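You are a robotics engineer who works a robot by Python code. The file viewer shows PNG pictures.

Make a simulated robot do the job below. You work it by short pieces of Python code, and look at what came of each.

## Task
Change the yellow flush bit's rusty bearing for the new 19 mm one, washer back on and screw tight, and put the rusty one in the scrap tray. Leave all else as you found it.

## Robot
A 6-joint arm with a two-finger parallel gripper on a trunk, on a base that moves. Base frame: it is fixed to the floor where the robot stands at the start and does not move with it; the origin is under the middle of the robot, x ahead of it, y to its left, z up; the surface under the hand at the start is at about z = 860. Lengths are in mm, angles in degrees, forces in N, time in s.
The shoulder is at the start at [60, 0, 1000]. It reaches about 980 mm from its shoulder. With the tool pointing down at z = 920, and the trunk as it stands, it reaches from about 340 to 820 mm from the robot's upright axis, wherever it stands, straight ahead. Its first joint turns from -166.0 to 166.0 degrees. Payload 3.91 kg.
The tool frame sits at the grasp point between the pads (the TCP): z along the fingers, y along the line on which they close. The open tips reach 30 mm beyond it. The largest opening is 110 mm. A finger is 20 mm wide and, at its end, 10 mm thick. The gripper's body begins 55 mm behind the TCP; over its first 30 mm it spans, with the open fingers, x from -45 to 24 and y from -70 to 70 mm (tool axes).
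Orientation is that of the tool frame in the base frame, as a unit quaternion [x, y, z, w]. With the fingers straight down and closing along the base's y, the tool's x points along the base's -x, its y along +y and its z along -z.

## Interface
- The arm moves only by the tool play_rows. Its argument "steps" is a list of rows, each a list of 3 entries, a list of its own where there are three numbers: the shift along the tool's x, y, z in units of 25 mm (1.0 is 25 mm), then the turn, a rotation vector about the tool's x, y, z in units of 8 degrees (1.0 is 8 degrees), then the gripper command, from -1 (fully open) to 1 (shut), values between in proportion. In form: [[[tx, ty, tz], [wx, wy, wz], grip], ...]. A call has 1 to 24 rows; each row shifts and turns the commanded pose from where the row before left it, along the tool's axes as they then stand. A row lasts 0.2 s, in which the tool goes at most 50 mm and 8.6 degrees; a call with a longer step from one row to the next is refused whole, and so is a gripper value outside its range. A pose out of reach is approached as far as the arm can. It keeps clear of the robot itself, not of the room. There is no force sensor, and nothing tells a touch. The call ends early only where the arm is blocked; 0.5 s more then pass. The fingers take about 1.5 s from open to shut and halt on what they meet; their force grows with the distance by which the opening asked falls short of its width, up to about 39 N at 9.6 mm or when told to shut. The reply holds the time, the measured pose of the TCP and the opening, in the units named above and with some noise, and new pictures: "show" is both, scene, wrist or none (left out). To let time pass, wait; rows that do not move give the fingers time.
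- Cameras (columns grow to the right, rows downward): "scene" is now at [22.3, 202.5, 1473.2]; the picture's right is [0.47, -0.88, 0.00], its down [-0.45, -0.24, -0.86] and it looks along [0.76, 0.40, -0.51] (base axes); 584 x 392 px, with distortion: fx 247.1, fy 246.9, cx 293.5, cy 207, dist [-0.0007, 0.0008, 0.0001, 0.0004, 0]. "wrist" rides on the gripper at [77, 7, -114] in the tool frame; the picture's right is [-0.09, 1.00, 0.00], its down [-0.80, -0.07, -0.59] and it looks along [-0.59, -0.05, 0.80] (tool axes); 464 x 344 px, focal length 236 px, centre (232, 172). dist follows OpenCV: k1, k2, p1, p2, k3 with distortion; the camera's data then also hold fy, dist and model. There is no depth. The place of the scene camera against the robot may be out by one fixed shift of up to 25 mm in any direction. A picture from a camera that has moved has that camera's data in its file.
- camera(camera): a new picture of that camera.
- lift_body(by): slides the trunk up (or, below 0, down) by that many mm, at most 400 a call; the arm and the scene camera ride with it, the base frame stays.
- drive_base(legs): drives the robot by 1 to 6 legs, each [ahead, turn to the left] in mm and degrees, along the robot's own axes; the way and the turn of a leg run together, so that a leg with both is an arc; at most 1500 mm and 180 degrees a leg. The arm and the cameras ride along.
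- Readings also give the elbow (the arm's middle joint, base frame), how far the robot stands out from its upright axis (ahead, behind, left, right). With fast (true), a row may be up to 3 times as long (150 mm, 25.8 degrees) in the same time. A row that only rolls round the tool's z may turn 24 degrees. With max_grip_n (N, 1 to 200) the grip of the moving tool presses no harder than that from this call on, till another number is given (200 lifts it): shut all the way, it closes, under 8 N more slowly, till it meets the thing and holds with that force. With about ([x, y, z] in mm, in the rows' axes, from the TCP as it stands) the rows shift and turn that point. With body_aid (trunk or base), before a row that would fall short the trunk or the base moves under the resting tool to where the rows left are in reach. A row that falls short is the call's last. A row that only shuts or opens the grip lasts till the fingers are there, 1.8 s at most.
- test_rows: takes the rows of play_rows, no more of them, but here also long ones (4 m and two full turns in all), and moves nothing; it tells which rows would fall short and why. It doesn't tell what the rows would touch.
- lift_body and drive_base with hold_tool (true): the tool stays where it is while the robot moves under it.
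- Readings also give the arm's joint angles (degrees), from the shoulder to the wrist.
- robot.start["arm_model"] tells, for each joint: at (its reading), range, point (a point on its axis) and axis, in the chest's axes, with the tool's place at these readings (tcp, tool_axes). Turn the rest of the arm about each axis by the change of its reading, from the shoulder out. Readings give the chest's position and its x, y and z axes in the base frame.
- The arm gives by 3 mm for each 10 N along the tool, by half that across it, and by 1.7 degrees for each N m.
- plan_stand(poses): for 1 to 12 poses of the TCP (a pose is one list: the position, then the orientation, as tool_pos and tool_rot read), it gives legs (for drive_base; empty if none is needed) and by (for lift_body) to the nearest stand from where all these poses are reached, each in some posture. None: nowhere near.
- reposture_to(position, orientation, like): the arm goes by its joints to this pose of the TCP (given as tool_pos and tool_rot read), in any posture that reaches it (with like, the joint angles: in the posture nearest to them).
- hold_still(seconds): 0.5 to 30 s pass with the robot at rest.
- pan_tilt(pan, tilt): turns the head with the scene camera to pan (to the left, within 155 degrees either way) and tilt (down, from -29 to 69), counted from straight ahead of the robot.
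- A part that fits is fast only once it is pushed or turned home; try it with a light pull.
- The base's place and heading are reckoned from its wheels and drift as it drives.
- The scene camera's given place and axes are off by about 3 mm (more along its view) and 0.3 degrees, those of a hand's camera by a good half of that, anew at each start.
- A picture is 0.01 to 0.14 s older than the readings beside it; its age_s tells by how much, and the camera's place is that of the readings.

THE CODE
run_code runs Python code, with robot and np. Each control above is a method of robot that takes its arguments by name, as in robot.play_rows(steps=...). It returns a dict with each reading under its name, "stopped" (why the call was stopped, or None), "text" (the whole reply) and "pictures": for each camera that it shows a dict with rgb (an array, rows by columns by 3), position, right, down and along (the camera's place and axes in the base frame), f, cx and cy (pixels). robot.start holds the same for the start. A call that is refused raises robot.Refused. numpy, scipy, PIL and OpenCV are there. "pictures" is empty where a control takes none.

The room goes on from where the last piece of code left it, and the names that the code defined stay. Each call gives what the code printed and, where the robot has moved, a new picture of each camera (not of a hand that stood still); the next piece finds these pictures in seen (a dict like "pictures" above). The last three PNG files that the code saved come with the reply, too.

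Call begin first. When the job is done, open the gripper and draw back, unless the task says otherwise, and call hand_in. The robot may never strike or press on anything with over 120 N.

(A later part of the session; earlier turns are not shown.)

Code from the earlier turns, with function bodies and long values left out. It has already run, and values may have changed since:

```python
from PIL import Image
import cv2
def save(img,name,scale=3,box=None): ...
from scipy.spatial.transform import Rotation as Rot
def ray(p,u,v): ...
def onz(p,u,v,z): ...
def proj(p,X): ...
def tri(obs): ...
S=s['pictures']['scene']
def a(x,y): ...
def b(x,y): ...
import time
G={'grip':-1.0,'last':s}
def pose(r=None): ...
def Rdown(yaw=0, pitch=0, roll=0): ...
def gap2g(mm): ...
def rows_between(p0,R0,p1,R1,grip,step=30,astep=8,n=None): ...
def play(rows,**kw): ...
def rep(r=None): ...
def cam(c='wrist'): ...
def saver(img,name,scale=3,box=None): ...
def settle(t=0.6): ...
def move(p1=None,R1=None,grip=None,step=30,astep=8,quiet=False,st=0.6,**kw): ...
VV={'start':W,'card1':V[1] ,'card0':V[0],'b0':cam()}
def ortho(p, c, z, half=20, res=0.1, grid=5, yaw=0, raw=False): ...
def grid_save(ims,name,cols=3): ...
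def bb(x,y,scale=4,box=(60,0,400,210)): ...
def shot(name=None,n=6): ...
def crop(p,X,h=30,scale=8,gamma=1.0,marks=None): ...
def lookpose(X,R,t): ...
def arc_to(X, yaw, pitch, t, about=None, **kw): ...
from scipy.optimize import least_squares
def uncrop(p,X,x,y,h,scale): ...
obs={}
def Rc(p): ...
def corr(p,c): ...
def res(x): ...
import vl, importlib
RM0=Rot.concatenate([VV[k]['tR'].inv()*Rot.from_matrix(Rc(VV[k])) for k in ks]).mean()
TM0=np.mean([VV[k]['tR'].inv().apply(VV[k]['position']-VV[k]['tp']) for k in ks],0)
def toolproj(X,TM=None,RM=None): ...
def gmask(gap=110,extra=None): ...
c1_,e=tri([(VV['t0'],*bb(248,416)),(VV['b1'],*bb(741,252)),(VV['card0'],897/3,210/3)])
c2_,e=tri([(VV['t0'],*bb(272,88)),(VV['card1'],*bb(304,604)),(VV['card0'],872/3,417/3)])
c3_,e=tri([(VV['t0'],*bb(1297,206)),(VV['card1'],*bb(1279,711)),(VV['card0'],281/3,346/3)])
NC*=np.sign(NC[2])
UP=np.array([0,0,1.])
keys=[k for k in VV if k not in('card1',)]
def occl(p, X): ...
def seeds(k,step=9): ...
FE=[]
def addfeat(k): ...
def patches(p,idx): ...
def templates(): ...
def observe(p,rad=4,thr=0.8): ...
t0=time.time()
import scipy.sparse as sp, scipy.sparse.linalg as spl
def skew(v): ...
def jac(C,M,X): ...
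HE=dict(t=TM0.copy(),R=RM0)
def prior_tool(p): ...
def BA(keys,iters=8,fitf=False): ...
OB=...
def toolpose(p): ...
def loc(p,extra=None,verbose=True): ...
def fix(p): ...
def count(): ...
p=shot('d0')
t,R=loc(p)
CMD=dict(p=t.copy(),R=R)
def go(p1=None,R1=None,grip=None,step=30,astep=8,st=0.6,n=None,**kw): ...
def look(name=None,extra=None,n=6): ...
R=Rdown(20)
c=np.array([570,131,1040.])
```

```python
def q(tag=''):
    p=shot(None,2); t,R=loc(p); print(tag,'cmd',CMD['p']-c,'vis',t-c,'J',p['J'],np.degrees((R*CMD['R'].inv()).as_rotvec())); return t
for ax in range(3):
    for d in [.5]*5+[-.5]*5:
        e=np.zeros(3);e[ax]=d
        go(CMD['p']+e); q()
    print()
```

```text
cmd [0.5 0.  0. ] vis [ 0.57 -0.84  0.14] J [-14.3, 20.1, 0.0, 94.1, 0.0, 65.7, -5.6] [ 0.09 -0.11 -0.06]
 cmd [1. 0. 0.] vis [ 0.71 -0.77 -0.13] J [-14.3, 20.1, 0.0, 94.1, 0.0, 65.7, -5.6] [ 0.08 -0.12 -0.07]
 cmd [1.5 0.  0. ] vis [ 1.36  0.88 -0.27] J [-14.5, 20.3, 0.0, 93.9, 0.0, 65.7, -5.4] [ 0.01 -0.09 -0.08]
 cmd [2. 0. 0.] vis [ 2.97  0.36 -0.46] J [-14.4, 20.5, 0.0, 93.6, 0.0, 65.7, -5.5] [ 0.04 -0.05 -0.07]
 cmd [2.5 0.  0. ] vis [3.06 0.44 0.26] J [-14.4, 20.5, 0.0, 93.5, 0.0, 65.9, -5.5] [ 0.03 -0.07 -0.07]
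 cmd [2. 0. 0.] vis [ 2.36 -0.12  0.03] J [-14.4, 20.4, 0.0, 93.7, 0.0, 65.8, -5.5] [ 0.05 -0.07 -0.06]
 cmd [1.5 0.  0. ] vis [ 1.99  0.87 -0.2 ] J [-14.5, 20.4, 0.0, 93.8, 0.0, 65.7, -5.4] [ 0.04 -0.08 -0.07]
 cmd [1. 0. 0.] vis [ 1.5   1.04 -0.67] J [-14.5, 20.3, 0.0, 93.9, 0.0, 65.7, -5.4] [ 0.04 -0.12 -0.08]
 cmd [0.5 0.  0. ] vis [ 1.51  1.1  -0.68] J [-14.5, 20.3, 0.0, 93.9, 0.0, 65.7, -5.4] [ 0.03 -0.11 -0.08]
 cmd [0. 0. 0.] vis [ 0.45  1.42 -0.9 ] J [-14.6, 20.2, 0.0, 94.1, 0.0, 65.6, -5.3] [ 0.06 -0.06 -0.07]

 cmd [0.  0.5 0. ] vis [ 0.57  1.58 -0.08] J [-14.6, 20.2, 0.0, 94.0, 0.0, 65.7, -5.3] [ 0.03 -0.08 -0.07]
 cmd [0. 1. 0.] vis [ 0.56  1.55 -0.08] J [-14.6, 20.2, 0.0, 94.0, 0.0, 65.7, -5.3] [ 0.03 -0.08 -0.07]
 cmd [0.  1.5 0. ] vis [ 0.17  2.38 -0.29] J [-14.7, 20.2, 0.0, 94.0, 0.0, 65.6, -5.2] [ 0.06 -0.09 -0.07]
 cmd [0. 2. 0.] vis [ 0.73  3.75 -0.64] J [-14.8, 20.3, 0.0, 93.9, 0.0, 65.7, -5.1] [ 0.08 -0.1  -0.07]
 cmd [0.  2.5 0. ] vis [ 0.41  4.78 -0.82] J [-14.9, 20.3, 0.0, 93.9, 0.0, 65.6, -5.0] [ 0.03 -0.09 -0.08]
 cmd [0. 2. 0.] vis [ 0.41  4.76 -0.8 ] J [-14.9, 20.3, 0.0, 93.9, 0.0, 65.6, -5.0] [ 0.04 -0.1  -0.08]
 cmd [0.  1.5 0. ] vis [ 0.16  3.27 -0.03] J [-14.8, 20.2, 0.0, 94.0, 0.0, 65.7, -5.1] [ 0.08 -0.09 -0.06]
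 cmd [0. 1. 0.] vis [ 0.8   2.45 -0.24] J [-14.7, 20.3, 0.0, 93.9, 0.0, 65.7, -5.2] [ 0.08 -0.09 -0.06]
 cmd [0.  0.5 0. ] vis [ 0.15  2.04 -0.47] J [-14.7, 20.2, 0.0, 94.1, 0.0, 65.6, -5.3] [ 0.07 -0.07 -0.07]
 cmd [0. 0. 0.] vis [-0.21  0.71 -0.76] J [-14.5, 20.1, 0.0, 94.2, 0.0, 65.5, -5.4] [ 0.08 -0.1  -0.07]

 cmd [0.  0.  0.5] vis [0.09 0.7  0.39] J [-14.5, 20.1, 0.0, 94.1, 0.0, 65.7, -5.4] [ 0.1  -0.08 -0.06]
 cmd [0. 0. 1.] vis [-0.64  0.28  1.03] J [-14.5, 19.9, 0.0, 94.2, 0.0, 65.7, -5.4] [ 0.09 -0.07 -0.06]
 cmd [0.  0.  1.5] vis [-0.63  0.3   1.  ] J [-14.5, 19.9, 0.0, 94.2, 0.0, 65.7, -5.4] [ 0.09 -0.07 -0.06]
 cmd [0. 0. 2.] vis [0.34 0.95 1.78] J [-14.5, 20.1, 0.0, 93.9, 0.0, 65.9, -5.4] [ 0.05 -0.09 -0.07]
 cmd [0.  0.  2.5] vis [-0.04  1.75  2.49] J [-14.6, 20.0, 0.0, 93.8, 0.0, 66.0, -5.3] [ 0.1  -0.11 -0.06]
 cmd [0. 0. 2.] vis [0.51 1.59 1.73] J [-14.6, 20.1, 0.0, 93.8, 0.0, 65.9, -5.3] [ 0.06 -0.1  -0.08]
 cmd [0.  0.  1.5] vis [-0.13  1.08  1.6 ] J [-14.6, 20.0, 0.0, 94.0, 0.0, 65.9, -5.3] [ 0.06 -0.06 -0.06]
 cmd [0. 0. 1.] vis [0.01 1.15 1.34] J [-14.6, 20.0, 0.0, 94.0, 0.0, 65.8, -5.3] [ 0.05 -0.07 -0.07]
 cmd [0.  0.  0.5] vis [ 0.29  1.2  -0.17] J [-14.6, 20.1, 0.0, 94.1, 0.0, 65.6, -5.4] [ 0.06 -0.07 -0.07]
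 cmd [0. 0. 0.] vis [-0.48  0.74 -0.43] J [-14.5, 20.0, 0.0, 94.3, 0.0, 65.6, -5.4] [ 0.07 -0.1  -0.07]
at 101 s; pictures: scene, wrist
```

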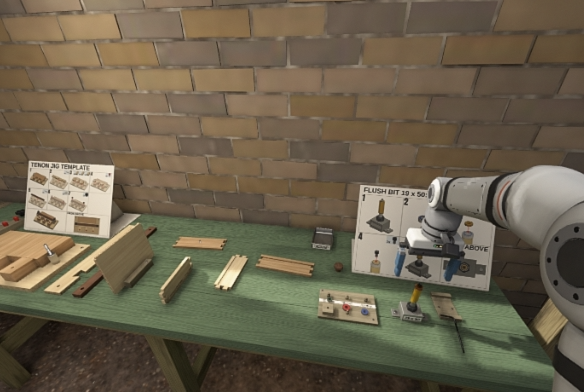

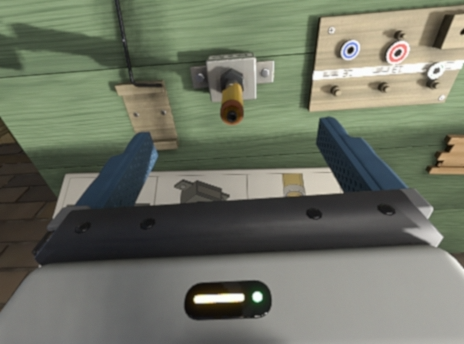

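```python
def q(tag=''):
    p=shot(None,1); t,R=loc(p); print(tag,'cmd',CMD['p']-c,'vis-cmd',t-CMD['p'],'read-vis',p['tp']-t,'chest',G['last']['chest position'],G['last']['t']); return t
for i in range(12):
    go(CMD['p']+[0,0,-.15]); q()
print()
for i in range(6):
    go(CMD['p']+[0,0,-2],n=1); q()
print()
for i in range(6):
    go(CMD['p']+[0,0,2],n=10); q()
```

```text
cmd [ 0.    0.   -0.15] vis-cmd [-0.5   0.74 -0.24] read-vis [-0.4   0.56  0.49] chest [0.3, 0.4, 1000.2] 102.2
 cmd [ 0.   0.  -0.3] vis-cmd [-0.86  1.69 -0.35] read-vis [-0.94 -0.69 -0.25] chest [0.3, 0.4, 1000.2] 103.4
 cmd [ 0.    0.   -0.45] vis-cmd [-0.66  1.7  -1.47] read-vis [-0.44  0.5   0.32] chest [0.3, 0.4, 1000.2] 104.4
 cmd [ 0.   0.  -0.6] vis-cmd [-0.03  0.8  -1.59] read-vis [ 0.73  0.3  -0.01] chest [0.3, 0.4, 1000.2] 105.6
 cmd [ 0.    0.   -0.75] vis-cmd [ 0.07  0.94 -0.58] read-vis [-0.07  0.16 -0.67] chest [0.3, 0.4, 1000.2] 106.7
 cmd [ 0.   0.  -0.9] vis-cmd [ 0.06  0.92 -0.44] read-vis [-0.06  0.18 -0.66] chest [0.3, 0.4, 1000.2] 107.6
 cmd [ 0.    0.   -1.05] vis-cmd [ 0.15  1.07 -1.58] read-vis [ 0.15  0.83 -0.27] chest [0.3, 0.4, 1000.2] 108.7
 cmd [ 0.   0.  -1.2] vis-cmd [ 0.26  0.98 -0.62] read-vis [-0.46 -0.48 -0.48] chest [0.3, 0.4, 1000.2] 109.7
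 cmd [ 0.    0.   -1.35] vis-cmd [1.08 0.05 0.21] read-vis [-0.58 -0.55  0.74] chest [0.3, 0.4, 1000.2] 110.9
 cmd [ 0.   0.  -1.5] vis-cmd [1.07 0.09 0.41] read-vis [-0.57 -0.59  0.69] chest [0.3, 0.4, 1000.2] 111.7
 cmd [ 0.    0.   -1.65] vis-cmd [-0.09  0.59 -1.03] read-vis [-0.01 -0.49 -0.52] chest [0.4, 0.4, 1000.2] 113.0
 cmd [ 0.   0.  -1.8] vis-cmd [ 0.55 -0.31 -0.03] read-vis [-0.85  0.01  0.33] chest [0.3, 0.4, 1000.2] 114.0

 cmd [ 0.   0.  -3.8] vis-cmd [ 0.22  0.79 -0.56] read-vis [-0.42  0.71 -0.24] chest [0.4, 0.4, 1000.2] 115.0
 cmd [ 0.   0.  -5.8] vis-cmd [ 0.65  0.5  -1.71] read-vis [0.05 0.6  0.11] chest [0.3, 0.3, 1000.2] 116.3
 cmd [ 0.   0.  -7.8] vis-cmd [ 0.89  0.51 -0.98] read-vis [-0.59 -1.01  0.48] chest [0.3, 0.4, 1000.2] 117.4
 cmd [ 0.   0.  -9.8] vis-cmd [ 0.73  1.53 -0.65] read-vis [-0.03 -0.13 -0.45] chest [0.3, 0.4, 1000.2] 118.5
 cmd [  0.    0.  -11.8] vis-cmd [ 0.59  0.22 -0.93] read-vis [-0.09 -0.32  0.13] chest [0.4, 0.4, 1000.2] 119.7
 cmd [  0.    0.  -13.8] vis-cmd [ 0.69  0.3  -0.67] read-vis [-0.49 -1.2  -0.93] chest [0.3, 0.4, 1000.2] 120.7

 cmd [  0.    0.  -11.8] vis-cmd [-0.45  1.29 -0.69] read-vis [ 0.55 -0.49  1.19] chest [0.3, 0.4, 1000.2] 123.6
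 cmd [ 0.   0.  -9.8] vis-cmd [-0.11  1.39 -0.51] read-vis [-0.29  0.11 -0.59] chest [0.3, 0.4, 1000.2] 126.3
 cmd [ 0.   0.  -7.8] vis-cmd [-0.48  0.93 -0.59] read-vis [-0.72  1.07 -0.31] chest [0.3, 0.4, 1000.2] 129.0
 cmd [ 0.   0.  -5.8] vis-cmd [-0.75  0.35 -0.23] read-vis [ 0.55 -0.55  0.63] chest [0.3, 0.4, 1000.2] 131.7
 cmd [ 0.   0.  -3.8] vis-cmd [-0.55  0.41 -1.37] read-vis [ 0.85 -0.21 -0.73] chest [0.3, 0.3, 1000.2] 134.7
 cmd [ 0.   0.  -1.8] vis-cmd [ 0.85  1.8  -0.79] read-vis [ 0.35  0.4  -0.11] chest [0.3, 0.3, 1000.2] 137.8
at 138 s; pictures: scene, wrist
```

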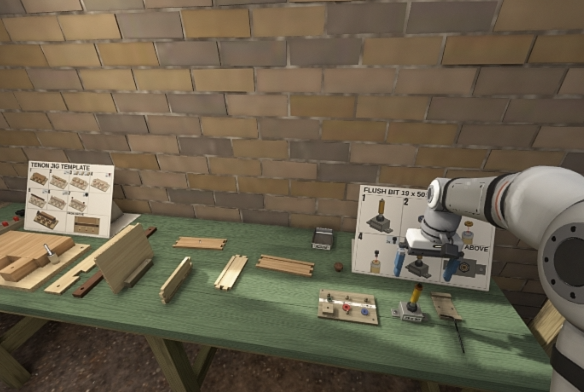

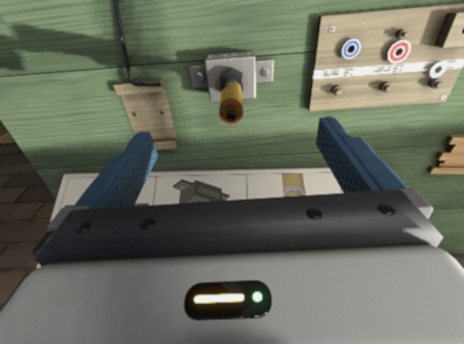

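```python
q('now')
def lift(by,st=0.5):
    r=robot.lift_body(by=float(by)); G['last']=r
    if r['stopped']: print('STOPPED',r['stopped'])
    CMD['p']=CMD['p']+[0,0,by]
    if st: settle(st)
    return r
for d in [5,-2,-1,-.5,-1.5,10,-10]:
    try:
        t0=G['last']['t']; lift(d); q(str(d))
    except robot.Refused as e: print(d,e)
for i in range(3):
    play([[[0,0,0],[0,0,0],-1]]*3); q('zero')
for i in range(3):
    go(CMD['p']+[0,0,1]); q('up')
```

```text
now cmd [ 0.   0.  -1.8] vis-cmd [ 0.85  1.77 -0.8 ] read-vis [ 0.35  0.43 -0.1 ] chest [0.3, 0.3, 1000.2] 137.8
5 cmd [0.  0.  3.2] vis-cmd [ 1.3   1.81 -0.7 ] read-vis [-0.3  -1.21  1.4 ] chest [-0.2, 0.3, 1002.2] 138.9
-2 cmd [0.  0.  1.2] vis-cmd [ 1.01  1.85 -0.71] read-vis [-1.11  0.65  0.21] chest [-0.2, 0.3, 1002.2] 140.2
-1 cmd [0.  0.  0.2] vis-cmd [ 1.19  1.84 -0.85] read-vis [-0.29  0.06 -0.75] chest [-0.3, 0.3, 1002.2] 141.4
-0.5 cmd [ 0.   0.  -0.3] vis-cmd [ 1.18  1.85 -0.36] read-vis [-0.18  0.05 -0.74] chest [-0.3, 0.3, 1002.2] 142.3
-1.5 cmd [ 0.   0.  -1.8] vis-cmd [ 0.49  1.33 -0.55] read-vis [ 0.51  0.57 -0.15] chest [-0.2, 0.3, 1002.2] 143.5
10 cmd [0.  0.  8.2] vis-cmd [ 0.93  1.31 -0.49] read-vis [-0.23 -0.61  0.39] chest [-0.2, 0.6, 1007.6] 144.8
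-10 cmd [ 0.   0.  -1.8] vis-cmd [ 1.1   1.44 -0.47] read-vis [-0.7   0.06  0.37] chest [0.5, 0.3, 1001.3] 146.1
zero cmd [ 0.   0.  -1.8] vis-cmd [ 1.1   1.43 -0.44] read-vis [-0.7   0.07  0.44] chest [0.4, 0.3, 1001.3] 146.8
zero cmd [ 0.   0.  -1.8] vis-cmd [ 1.11  1.45 -0.45] read-vis [-0.71  0.05  0.45] chest [0.4, 0.3, 1001.3] 147.5
zero cmd [ 0.   0.  -1.8] vis-cmd [ 1.09  1.48 -0.43] read-vis [-0.69  0.02  0.43] chest [0.4, 0.3, 1001.3] 148.2
up cmd [ 0.   0.  -0.8] vis-cmd [ 1.26  1.48 -0.55] read-vis [-0.76  0.02  0.35] chest [0.4, 0.3, 1001.3] 149.3
up cmd [0.  0.  0.2] vis-cmd [ 1.09  1.52 -0.57] read-vis [-0.49  0.28  0.07] chest [0.4, 0.3, 1001.3] 150.5
up cmd [0.  0.  1.2] vis-cmd [ 1.31  1.5  -0.9 ] read-vis [-1.61  0.3  -0.5 ] chest [0.4, 0.3, 1001.3] 151.5
at 152 s; pictures: scene, wrist
```

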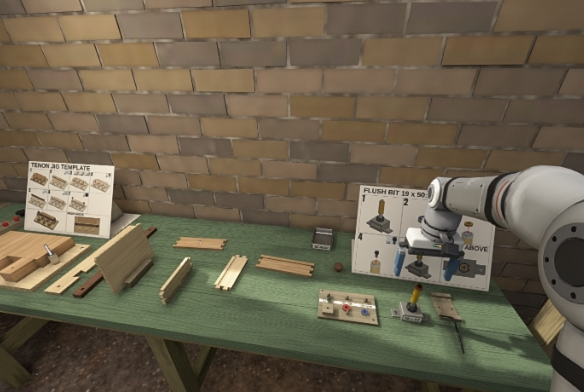

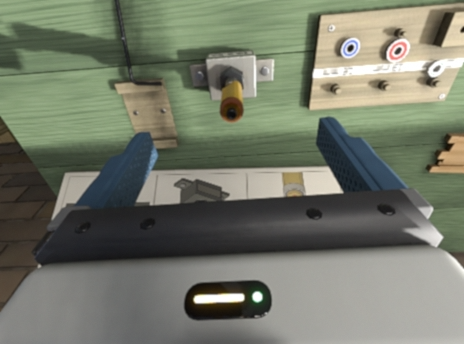

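```python
for i in range(8):
    go(CMD['p']+[0,0,-1]); q('dn')
for i in range(8):
    go(CMD['p']+[0,0,1],st=0); q('up nosettle')
for i in range(8):
    lift(-1.5); q('lift')
for i in range(4):
    lift(3); q('lift')
```

```text
dn cmd [0.  0.  0.2] vis-cmd [1.29 1.5  0.08] read-vis [-1.69  0.2  -0.58] chest [0.4, 0.3, 1001.3] 152.4
dn cmd [ 0.   0.  -0.8] vis-cmd [ 0.58  1.08 -0.58] read-vis [0.12 0.62 0.18] chest [0.4, 0.3, 1001.3] 153.7
dn cmd [ 0.   0.  -1.8] vis-cmd [ 1.71  1.62 -0.75] read-vis [-1.11 -0.42  0.35] chest [0.4, 0.3, 1001.3] 154.8
dn cmd [ 0.   0.  -2.8] vis-cmd [ 1.33  1.43 -0.67] read-vis [-0.23 -0.03  0.37] chest [0.4, 0.3, 1001.3] 156.0
dn cmd [ 0.   0.  -3.8] vis-cmd [ 1.16  1.35 -0.71] read-vis [-0.56  0.25 -0.49] chest [0.4, 0.3, 1001.3] 157.2
dn cmd [ 0.   0.  -4.8] vis-cmd [ 0.68  2.35 -1.01] read-vis [-0.68  0.95  0.01] chest [0.4, 0.3, 1001.3] 158.3
dn cmd [ 0.   0.  -5.8] vis-cmd [ 1.03  2.41 -0.39] read-vis [-0.73  0.89 -0.01] chest [0.4, 0.3, 1001.3] 159.2
dn cmd [ 0.   0.  -6.8] vis-cmd [ 1.32  2.42 -0.66] read-vis [-0.82  0.08 -0.24] chest [0.4, 0.3, 1001.3] 160.3
up nosettle cmd [ 0.   0.  -5.8] vis-cmd [ 1.98  1.5  -0.76] read-vis [-0.08  1.3   0.86] chest [0.5, 0.2, 1001.3] 160.9
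up nosettle cmd [ 0.   0.  -4.8] vis-cmd [ 0.77  1.83 -1.11] read-vis [-1.57 -0.23  0.61] chest [0.3, 0.3, 1001.3] 161.3
up nosettle cmd [ 0.   0.  -3.8] vis-cmd [-0.03  1.6  -1.13] read-vis [-0.87 -0.   -0.17] chest [0.4, 0.2, 1001.3] 161.8
up nosettle cmd [ 0.   0.  -2.8] vis-cmd [-0.05  1.36 -1.16] read-vis [ 0.55 -0.56 -0.14] chest [0.4, 0.3, 1001.3] 162.3
up nosettle cmd [ 0.   0.  -1.8] vis-cmd [ 0.21  1.5  -1.08] read-vis [-1.11  0.5   0.78] chest [0.4, 0.3, 1001.3] 162.8
up nosettle cmd [ 0.   0.  -0.8] vis-cmd [ 1.03  0.55 -0.5 ] read-vis [ 0.47 -0.15  0.3 ] chest [0.5, 0.2, 1001.3] 163.5
up nosettle cmd [0.  0.  0.2] vis-cmd [ 0.85  1.27 -0.93] read-vis [-0.35  0.33  0.13] chest [0.4, 0.3, 1001.3] 163.8
up nosettle cmd [0.  0.  1.2] vis-cmd [ 0.9   1.5  -1.08] read-vis [-0.   -0.   -0.02] chest [0.4, 0.2, 1001.3] 164.3
lift cmd [ 0.   0.  -0.3] vis-cmd [ 1.09  1.57 -0.64] read-vis [-1.19 -0.87 -0.16] chest [0.4, 0.3, 1001.3] 165.3
lift cmd [ 0.   0.  -1.8] vis-cmd [ 1.29  1.56 -0.41] read-vis [-0.09 -0.26 -0.39] chest [1.3, 0.2, 997.2] 166.3
lift cmd [ 0.   0.  -3.3] vis-cmd [ 1.06  1.58 -0.84] read-vis [-0.66  0.42  1.04] chest [1.3, 0.2, 997.2] 167.7
lift cmd [ 0.   0.  -4.8] vis-cmd [ 1.19  1.7  -0.62] read-vis [-0.89  1.4   0.72] chest [-0.1, -1.4, 994.4] 168.9
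lift cmd [ 0.   0.  -6.3] vis-cmd [ 1.21  1.38 -1.09] read-vis [-0.01 -0.38 -0.31] chest [-0.1, -1.4, 994.4] 170.2
lift cmd [ 0.   0.  -7.8] vis-cmd [ 1.22  1.33 -0.79] read-vis [ 0.18 -0.13  0.89] chest [0.4, 0.7, 990.6] 171.4
lift cmd [ 0.   0.  -9.3] vis-cmd [ 1.33  1.49 -0.58] read-vis [-0.23 -0.39 -0.52] chest [0.3, 0.7, 990.6] 172.4
lift cmd [  0.    0.  -10.8] vis-cmd [ 1.19  1.44 -0.96] read-vis [-0.39 -0.94  0.16] chest [1.0, 0.7, 988.3] 173.8
lift cmd [ 0.   0.  -7.8] vis-cmd [ 1.29  1.23 -1.14] read-vis [-0.79 -0.63  0.54] chest [-1.0, -1.6, 991.5] 175.1
lift cmd [ 0.   0.  -4.8] vis-cmd [ 0.75  0.91 -1.11] read-vis [ 1.25 -0.11  0.11] chest [-0.9, -1.6, 991.5] 176.3
lift cmd [ 0.   0.  -1.8] vis-cmd [ 0.96  1.06 -0.74] read-vis [-0.76 -0.26 -0.76] chest [-0.1, 0.2, 993.8] 177.5
lift cmd [0.  0.  1.2] vis-cmd [ 1.27  1.21 -1.03] read-vis [ 0.23  0.89 -0.97] chest [0.1, 0.8, 997.2] 178.5
at 178 s; pictures: scene, wrist
```

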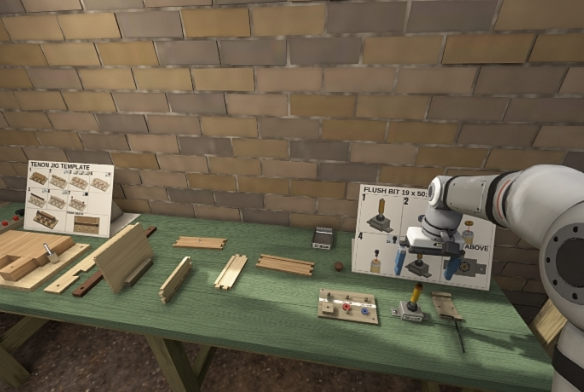

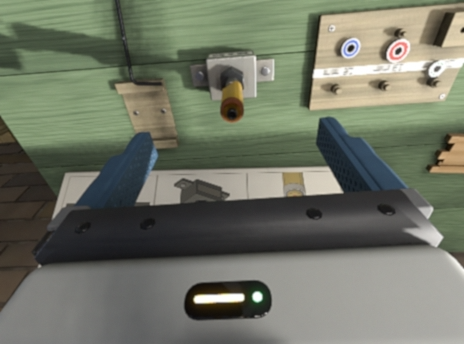

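```python
X,e=tri([(VV[k]['v'],*obs[k]) for k in obs]);print(X,e)
ST=X.copy()
def circ(c,r,z=None,n=48):
    a=np.linspace(0,2*np.pi,n,endpoint=False); return np.c_[c[0]+r*np.cos(a),c[1]+r*np.sin(a),np.full(n,c[2] if z is None else z)]
def stack(c,lst): return np.vstack([circ(c,r,z,36) for r,z in lst])
mk=stack(ST,[(4.25,ST[2]-.3),(4.25,ST[2]-5),(7,ST[2]-5),(7,ST[2]-7.5),(9.5,ST[2]-7.5),(9.5,ST[2]-14.5)])
grid_save([crop(VV[k]['v'],ST-[0,0,5],28,10,0.6,mk) for k in ['c1','r20_45','r20_25','r-40_25','r70_30','r65_0']],'a.png',3)
tz=np.array([f['X'] for f in FE if f['n']>=6 and f['N'][2]==1]); print(np.histogram(tz[:,2],np.arange(855,876,1.)))
```

```text
[566.   129.03 984.8 ] [[0.3, 0.4], [-0.2, 0.5], [0.5, 0.7], [-0.0, -0.4], [0.8, -0.5], [0.0, -0.4], [0.9, -0.1], [0.3, 0.1], [-0.1, 0.1], [-0.3, 0.1], [-0.1, 0.6]]
(array([ 0,  0,  0,  0, 30, 52,  7, 14, 10,  2,  3,  2,  2,  7,  8,  8,  5,
        3,  1,  0]), array([855., 856., 857., 858., 859., 860., 861., 862., 863., 864., 865.,
       866., 867., 868., 869., 870., 871., 872., 873., 874., 875.]))
at 178 s; pictures: a.png
```

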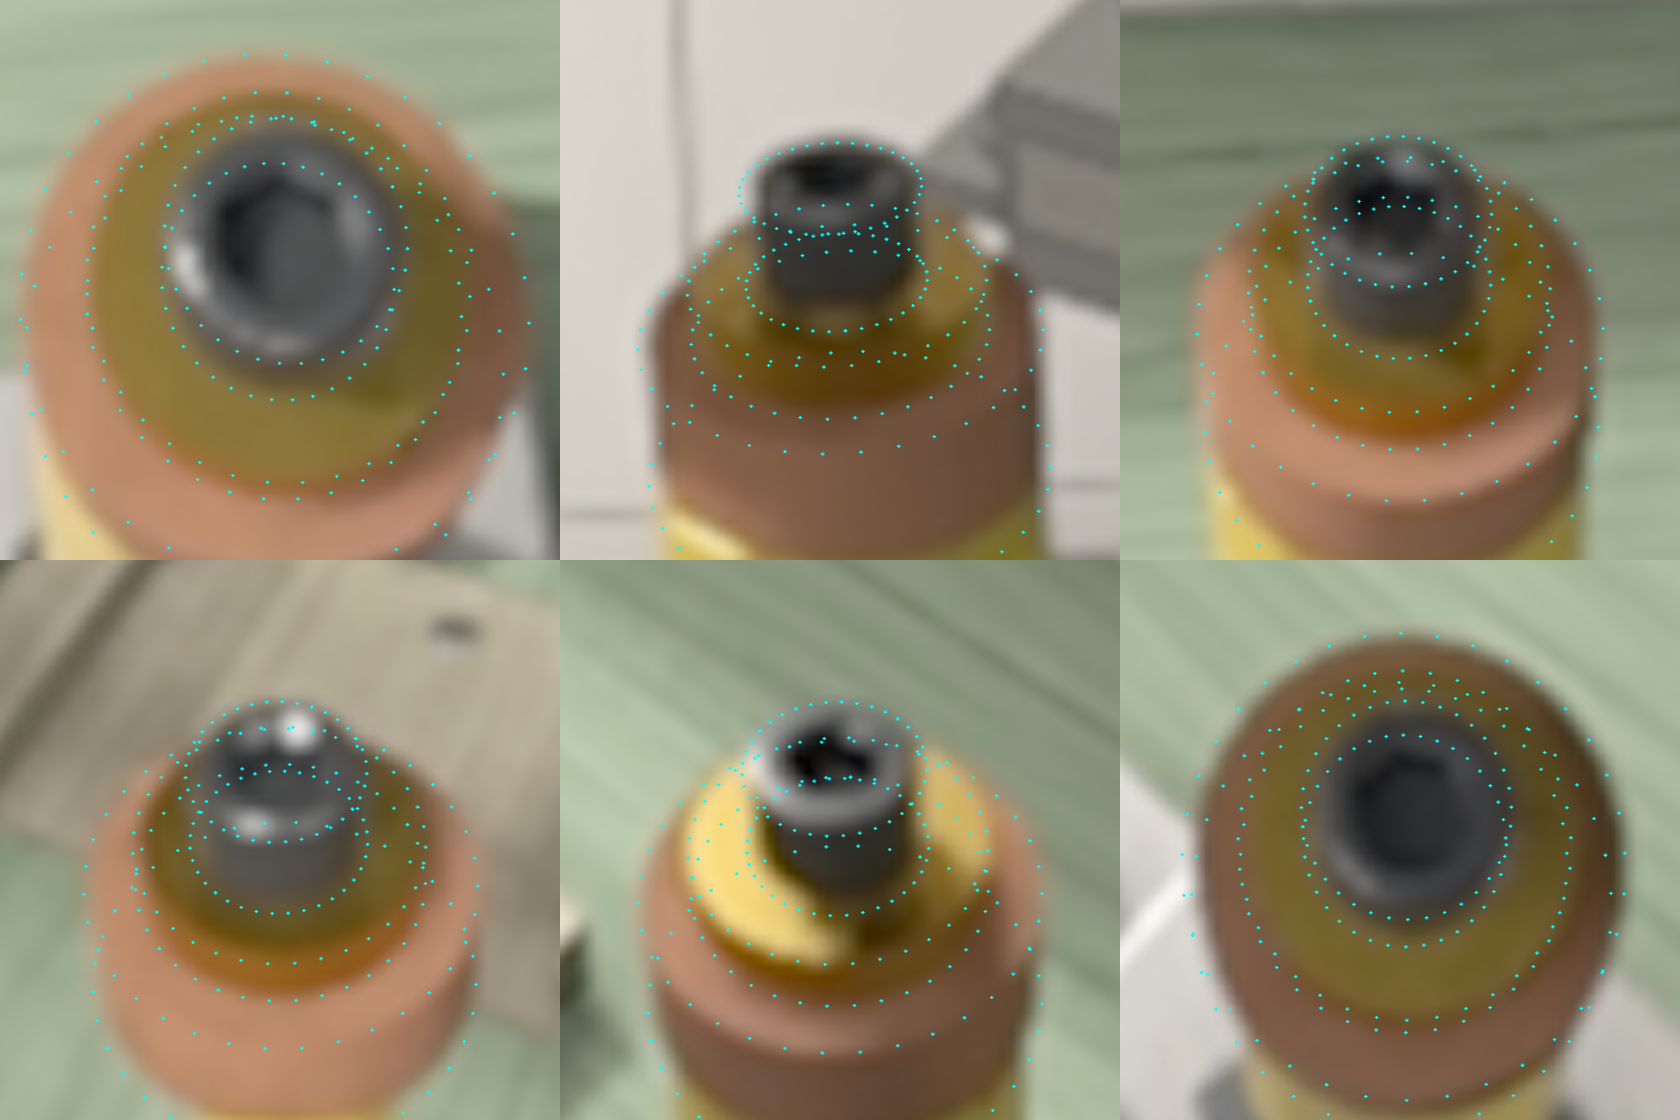

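```python
v=lambda k:VV[k]['v']
KS,e=tri([(v('k0'),*bb(624,374)),(v('k1'),*bb(535,396)),(v('k2'),*bb(800,339)),(v('t0'),*bb(1011,756))]);print('short tip',KS,e)
KL,e=tri([(v('k0'),*bb(737,717)),(v('k2'),*bb(480,705)),(S,*a(870,965)[1:])][:2]);print('long tip',KL,e)
for n,o in [('rest fr top',[(800,377),(777,399),(982,530)]),('rest back top r',[(764,143),(730,155),(1243,331)]),('rest fr bot',[(795,388),(773,422),(975,558)])]:
    print(n,*tri([(v(k),*bb(*xy)) for k,xy in zip(['k0','k1','k2'],o)]))
go([560,40,1040],Rdown(20,0))
Kc=np.array([585,35,875.])
R=Rdown(110,35); go(lookpose(Kc,R,[55,0,60]),R); go(lookpose(Kc,R,[55,0,20]),R); p=look('k3')
saver(p['rgb'],'a.png',4,(60,0,400,210))
rep()
```

```text
short tip [595.66  52.13 874.01] [[0.5, 0.3], [-0.0, -0.0], [-0.2, -0.2], [-0.5, -0.4]]
long tip [516.26  -2.7  861.21] [[-0.0, -0.1], [-0.1, 0.1]]
rest fr top [610.26  -1.63 871.66] [[-0.2, 0.6], [-0.0, -0.2], [0.8, -0.2]]
rest back top r [694.17  27.53 873.19] [[0.2, -0.2], [-0.1, -0.2], [-0.5, 0.3]]
rest fr bot [610.59  -1.11 862.09] [[-0.2, 0.7], [-0.0, -0.3], [0.9, -0.2]]
k3 vis [573.47  69.09 922.42] vis-cmd [-0.04  2.54 -0.51] [-0.06  0.05 -0.44] read-vis [ 1.03  0.51 -0.52] n 50 sd 0.16 gap 110.0
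t 185.2 pos [574.5  69.6 921.9] rot [0.779, -0.551, -0.245, -0.173] gap 110.0 J [4.3, 33.8, 0.0, 98.0, 34.4, 68.0, -132.7]
at 185 s; pictures: scene, wrist, a.png
```

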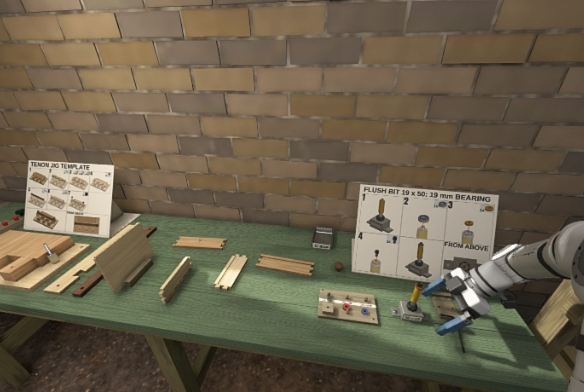

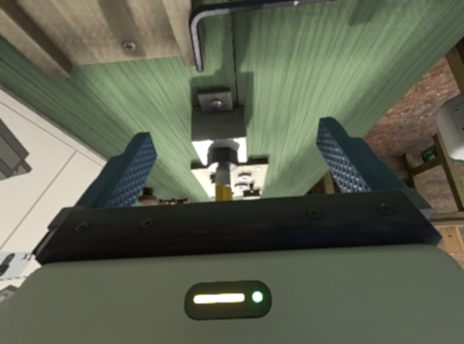

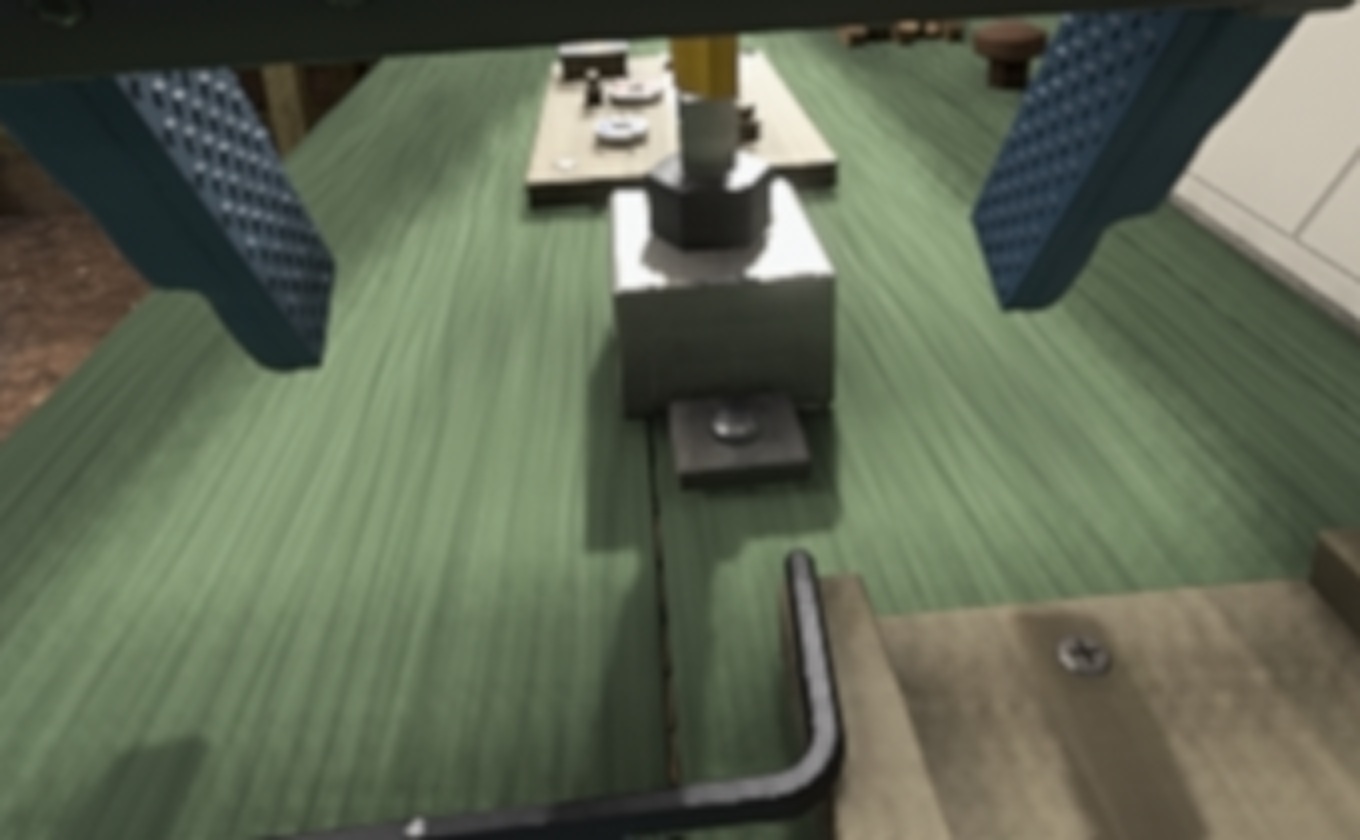

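```python
go([573,20,990],Rdown(110,35))
go([560,20,1030],Rdown(20,0))
go([520,20,960],Rdown(20,0))
p=look('k4')
def grip(mm=None,g=None,**kw):
    G['grip']=gap2g(mm) if g is None else g
    r=play([[[0,0,0],[0,0,0],G['grip']]],**kw); r=settle(0.8); return r['finger_gap']
ims=[]
for gp in [110,80,40,12,0]:
    print(grip(gp)); p=look(f'f{gp}')
def tcrop(p,Xt,h=30,scale=8,gamma=1.0,marks=None):
    q=dict(p); q['position']=HE['t']; q['right'],q['down'],q['along']=HE['R'].as_matrix().T
    return crop(q,Xt,h,scale,gamma,marks)
def fing(gap): return np.array([[x,sg*(gap/2+y),z] for sg in(1,-1) for x in(-10,10) for y,z in [(0,30),(10,30),(0,20),(0,10),(0,0)]])
for gp in [110,80,40]:
    for sg in (1,-1): ims.append(tcrop(VV[f'f{gp}'],[3,sg*gp/2,25],24,10,.7,fing(VV[f'f{gp}']['gap'])))
for gp in [12,0]: ims.append(tcrop(VV[f'f{gp}'],[3,0,25],24,10,.7,fing(VV[f'f{gp}']['gap'])))
grid_save(ims,'a.png',4)
```

```text
k4 vis [522.42  19.6  958.98] vis-cmd [ 2.42 -0.4  -1.02] [ 0.07 -0.2  -0.13] read-vis [ 0.48 -0.3  -0.18] n 48 sd 0.24 gap 110.0
110.0
f110 vis [522.42  19.61 958.95] vis-cmd [ 2.42 -0.39 -1.05] [ 0.07 -0.19 -0.12] read-vis [ 0.48 -0.31 -0.15] n 47 sd 0.24 gap 110.0
80.1
f80 vis [522.52  19.65 958.74] vis-cmd [ 2.52 -0.35 -1.26] [ 0.07 -0.2  -0.1 ] read-vis [ 0.48 -0.35 -0.14] n 54 sd 0.23 gap 80.1
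40.0
f40 vis [522.58  19.66 958.65] vis-cmd [ 2.58 -0.34 -1.35] [ 0.05 -0.2  -0.12] read-vis [ 0.52 -0.26 -0.25] n 47 sd 0.23 gap 40.0
11.9
f12 vis [522.55  19.65 958.49] vis-cmd [ 2.55 -0.35 -1.51] [ 0.05 -0.23 -0.15] read-vis [ 0.35 -0.05  0.81] n 43 sd 0.24 gap 11.9
0.0
f0 vis [522.63  19.67 959.23] vis-cmd [ 2.63 -0.33 -0.77] [ 0.06 -0.25 -0.14] read-vis [-0.93 -1.67  0.97] n 47 sd 0.23 gap 0.0
at 199 s; pictures: scene, wrist, a.png
```

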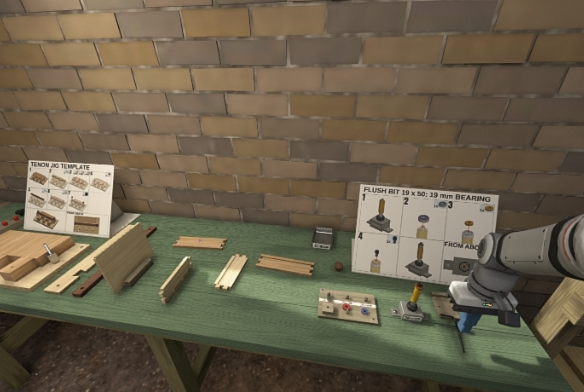

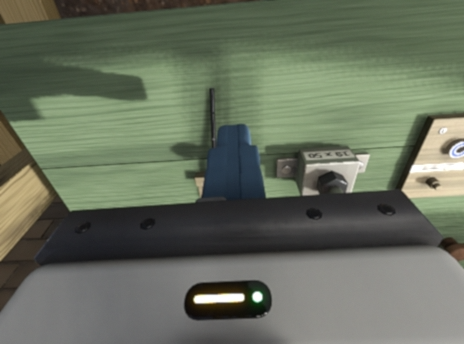

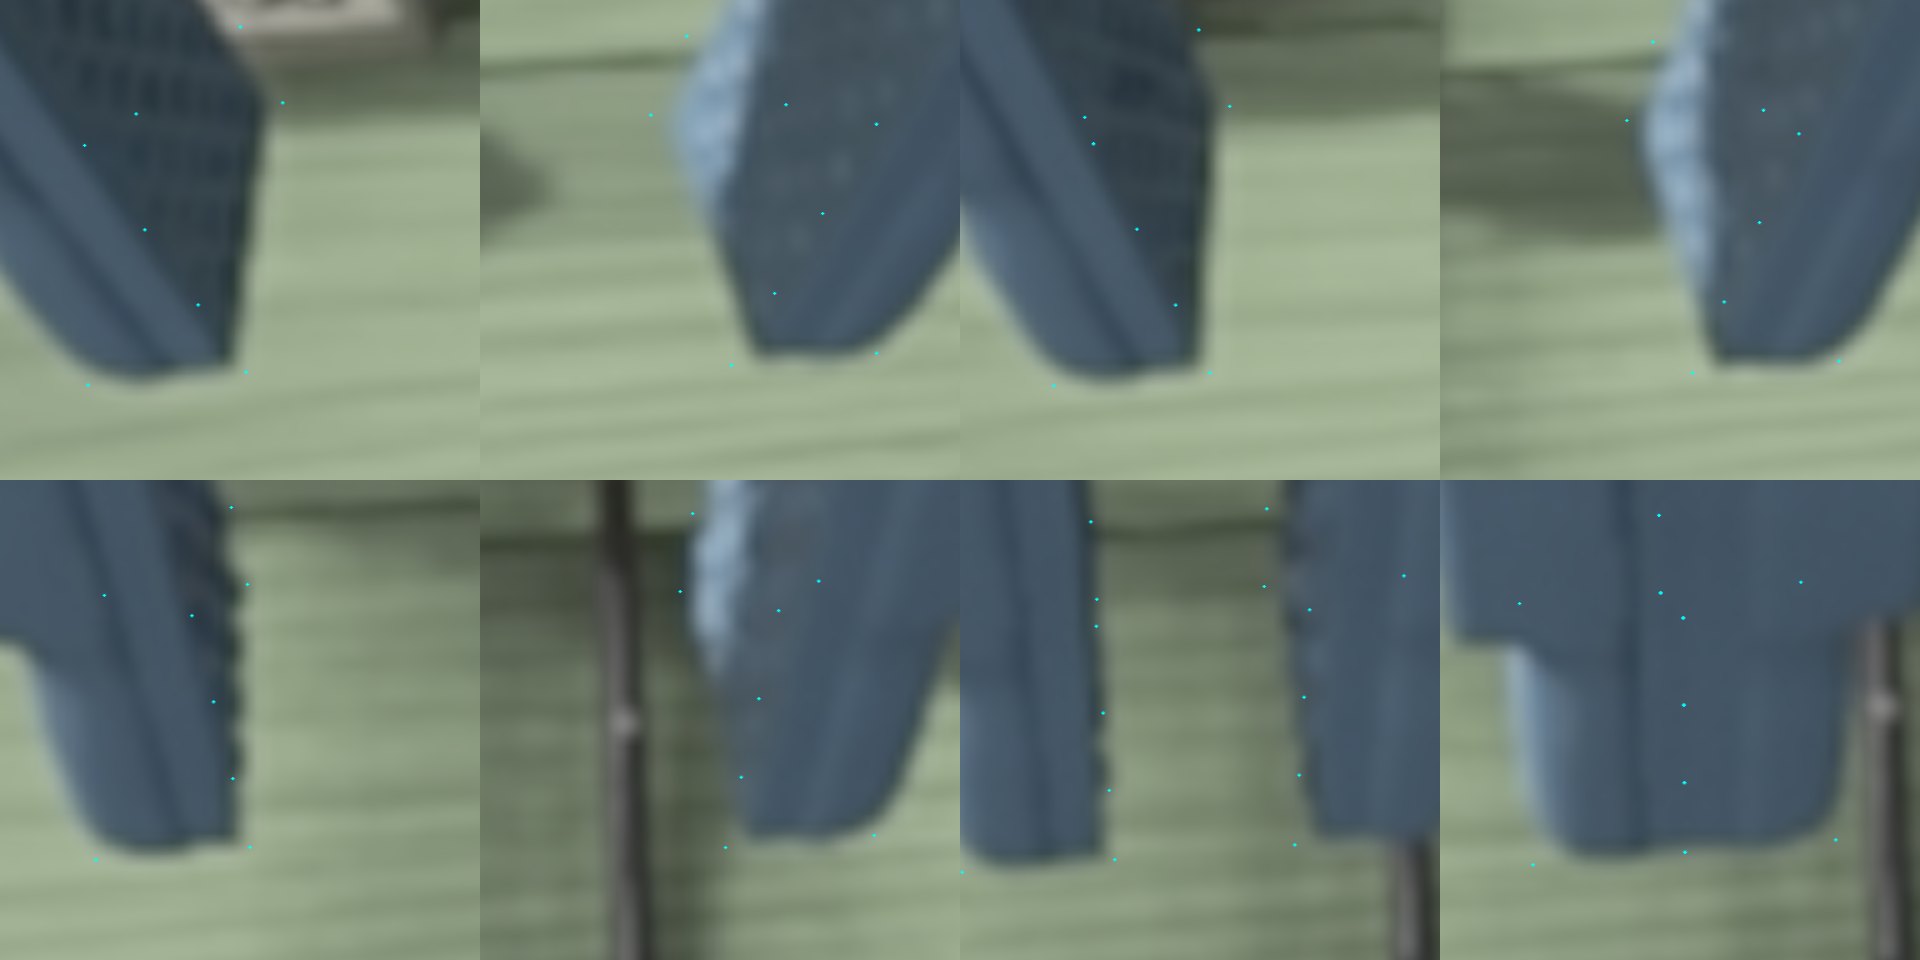

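```python
def tq(p):
    q=dict(p); q['position']=HE['t']; q['right'],q['down'],q['along']=HE['R'].as_matrix().T; return q
near=[(110,1,232,364),(110,-1,757,356),(80,1,1197,366),(80,-1,1714,363),(40,1,238,841),(40,-1,746,838),(12,1,1103,853),(12,-1,1314,836)]
far=[(110,1,265,102),(110,-1,669,118),(80,1,1216,108),(80,-1,1641,125)]
for L in (near,far):
    def res(x):
        o=[]
        for gp,sg,xx,yy in L:
            q_=tq(VV[f'f{gp}']); uv=uncrop(q_,[3,sg*gp/2 if gp>20 else 0,25],xx,yy,24,10)
            o.append(proj(q_,[x[0],x[1]+sg*(VV[f'f{gp}']['gap']/2+x[3]),x[2]])-uv)
        return np.concatenate(o)
    f=least_squares(res,[0,0,30,0]);print(f.x,f.fun)
# key model
def keypts(B,u,w,L1,L2,rb=5.,n=30):
    # B corner of the centre lines, u along the long leg, w along the short leg
    a=np.linspace(0,np.pi/2,6)
    return np.vstack([B+u*s_ for s_ in np.linspace(L1,rb,n)]+[B+u*rb*(1-np.sin(t))+w*rb*(1-np.cos(t)) for t in a[1:-1]]+[B+w*s_ for s_ in np.linspace(rb,L2,10)])
def draw(p,pts,name=None,scale=4,box=(60,0,400,210),gamma=.8,col=(0,255,255)):
    im=cv2.resize((255*(np.clip(p.get('rgbf',p['rgb']),0,255)/255.)**gamma).astype(np.uint8)[box[1]:box[3],box[0]:box[2]],None,fx=scale,fy=scale,interpolation=cv2.INTER_CUBIC)
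    for m in pts:
        q_=(proj(p,m)-box[:2])*scale-.5
        if np.abs(q_).max()<5000: cv2.circle(im,(int(q_[0]*16),int(q_[1]*16)),16,col,-1,cv2.LINE_AA,4)
    im=np.ascontiguousarray(im[::-1,::-1])
    if name: Image.fromarray(im).save(name)
    return im
def ridgefit(p,P,T,w=6):
    # centre of a dark bar near each model point; returns measured pixel and normal
    g=np.log(p.get('rgbf',p['rgb']).astype(np.float32)[...,1]+10); out=[]
    for X,t in zip(P,T):
        uv=proj(p,X); d=proj(p,X+t)-uv; nn=np.array([-d[1],d[0]])/np.linalg.norm(d); dd=d/np.linalg.norm(d)
        z=(X-p['position'])@p['along']; hw=2.15*p['f']/z
        s_=np.arange(-hw-w,hw+w,.1); pts=uv+s_[:,None,None]*nn+np.arange(-2,3)[None,:,None]*dd
        if pts.min()<1 or pts[...,0].max()>462 or not vl.visible(p['mask'],pts).all(): continue
        pr=cv2.remap(g,(pts[...,0]-.5).astype(np.float32),(pts[...,1]-.5).astype(np.float32),cv2.INTER_CUBIC).mean(1); gr=np.gradient(np.exp(pr))
        m=len(s_)//2; i=np.argmin(gr[:m]); j=m+np.argmax(gr[m:])
        if abs((s_[j]-s_[i])/2/hw-1)<.35: out.append((X,uv+nn*(s_[i]+s_[j])/2,nn,(s_[j]-s_[i])*z/p['f']))
    return out
u=KL-np.array([605,24.5,874]);u/=np.linalg.norm(u);B=np.array([605,24.5,874.]);w=KS-B;w-=u*(w@u);w/=np.linalg.norm(w)
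kviews=['k0','k1','k2','k3','k4','t0','c0','c1','r20_0','r-25_0']
def keyfit(B,u,w,views,L1=93,L2=29,it=3,prior=None):
    for _ in range(it):
        O=[]
        for p in views:
            for leg,d,ss in[(0,u,np.arange(8,L1-2,4.)),(1,w,np.arange(8,L2-2,2.))]:
                for X,uv,nn,wd in ridgefit(p,B+ss[:,None]*d,[d]*len(ss),2.5): O.append((p,leg,(X-B)@d,uv,nn,wd))
        def res(x):
            R=Rot.from_rotvec(x[3:]); D=[R.apply(u),R.apply(w)]
            return np.array([(proj(p,B+x[:3]+D[leg]*s_)-uv)@nn for p,leg,s_,uv,nn,wd in O])
        f=least_squares(res,np.zeros(6),loss='cauchy',f_scale=.3); R=Rot.from_rotvec(f.x[3:]); B,u,w=B+f.x[:3],R.apply(u),R.apply(w)
    print(len(O),np.median(np.abs(f.fun)),'width',np.median([o[5] for o in O])); return B,u,w
B,u,w=keyfit(B,u,w,[v(k) for k in kviews]); print(B,u*100,w*100,'L1',(KL-B)@u,'L2',(KS-B)@w,np.degrees(np.arctan2(-u[1],-u[0])))
KEY0=(B.copy(),u.copy(),w.copy())
draw(v('k2'),keypts(B,u,w,(KL-B)@u,(KS-B)@w),'a.png');draw(v('k1'),keypts(B,u,w,(KL-B)@u,(KS-B)@w),'b.png')
```

```text
[ 9.98 -0.36 28.93  0.97] [ 0.1  -0.13  0.23  0.05  0.05  0.   -0.09 -0.06 -0.04  0.06 -0.05 -0.01
 -0.13  0.03 -0.08  0.06]
[-8.26  0.02 27.48  0.23] [-0.01 -0.43  0.04  0.23 -0.04 -0.14  0.    0.35]
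155 0.1294288555135594 width 4.330346112301983
[604.04  20.18 873.9 ] [-95.93 -24.86 -13.42] [-25.17  96.78   0.63] L1 91.59684195335437 L2 33.02639875253425 14.528595622885064
at 199 s; pictures: a.png, b.png
```

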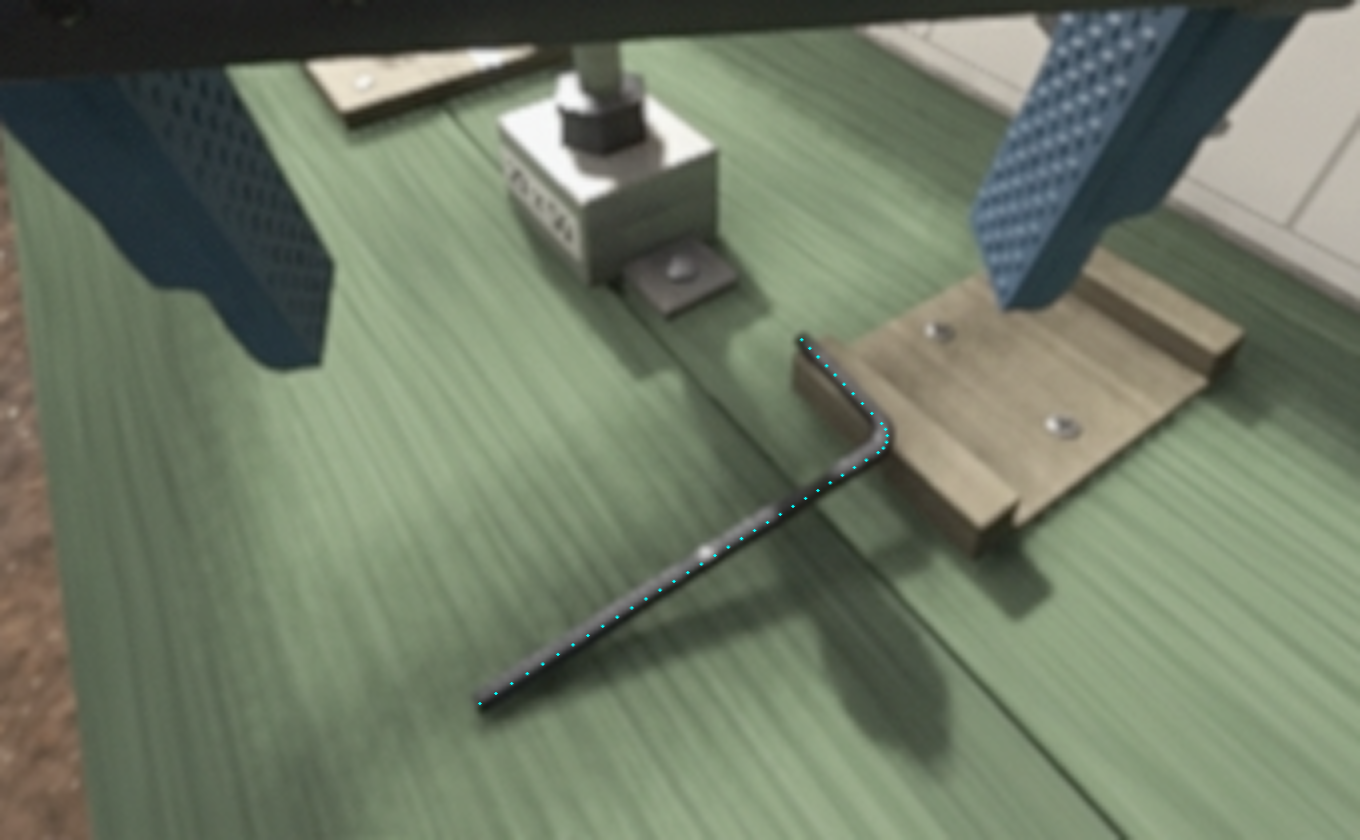

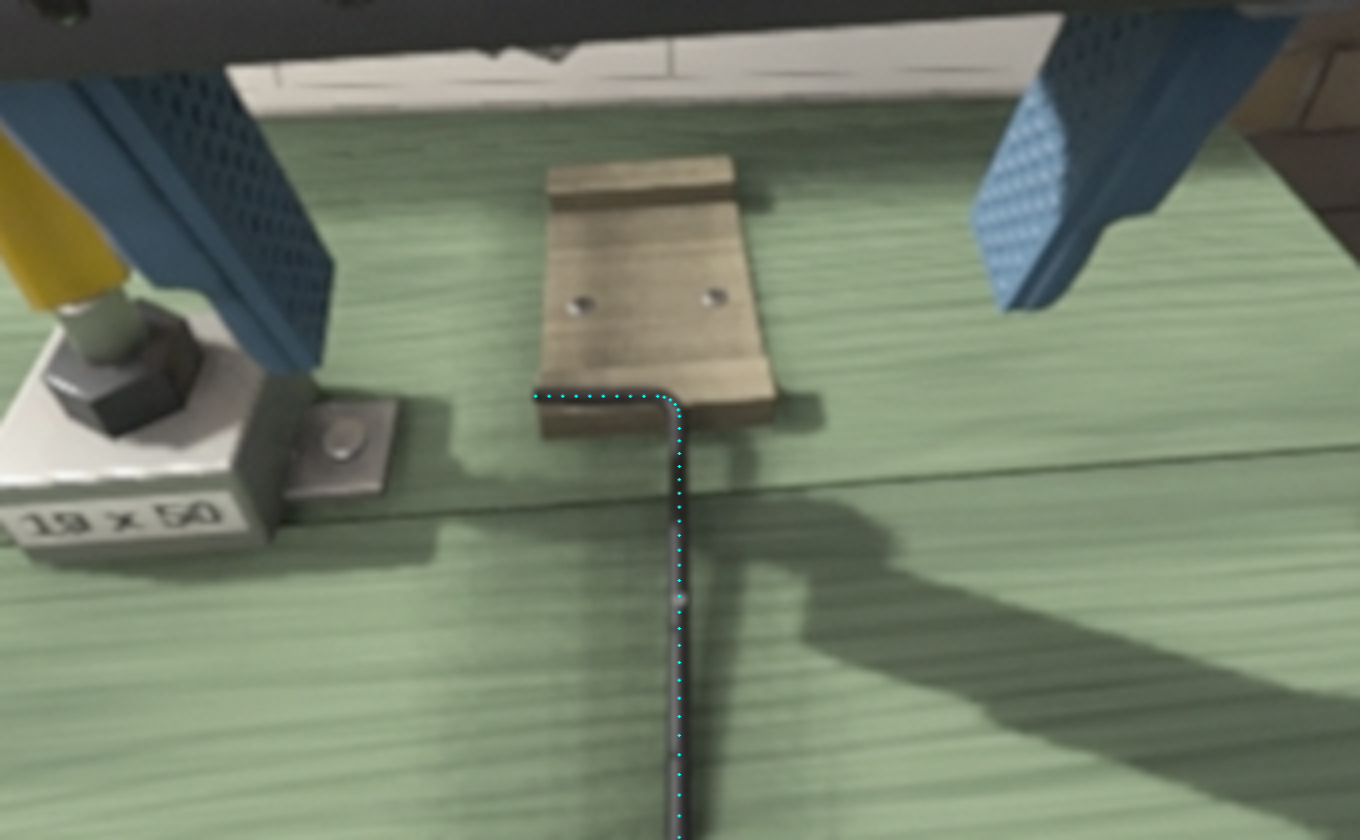

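```python
hd=np.radians(19.1); ea=np.array([np.cos(hd),np.sin(hd),0]); el=np.array([-np.sin(hd),np.cos(hd),0]); O_=np.array([610.3,-1.6,872])
cc=O_+ea*45+el*28
grid_save([ortho(v(k),cc,872,55,.2,10,19.1) for k in ['k0','k1','c0']],'a.png',3)
print('rest screws',tri([(v('k0'),*bb(645,282)),(v('k1'),*bb(580,305)),(v('k2'),*bb(936,331))]),tri([(v('k1'),*bb(548,209)),(v('k0'),*bb(615,187))]))
print(tri([(v('k2'),*bb(1207,384)),(v('k1'),*bb(737,201))]))
```

```text
rest screws (array([632.97,  55.32, 863.93]), [[-0.1, -0.1], [0.2, -0.2], [-0.3, 0.2]]) (array([667.76,  77.07, 863.8 ]), [[-0.3, 0.1], [0.2, -0.1]])
(array([683.56,  22.94, 864.13]), [[-0.4, 0.5], [-0.1, -0.5]])
at 199 s; pictures: a.png
```

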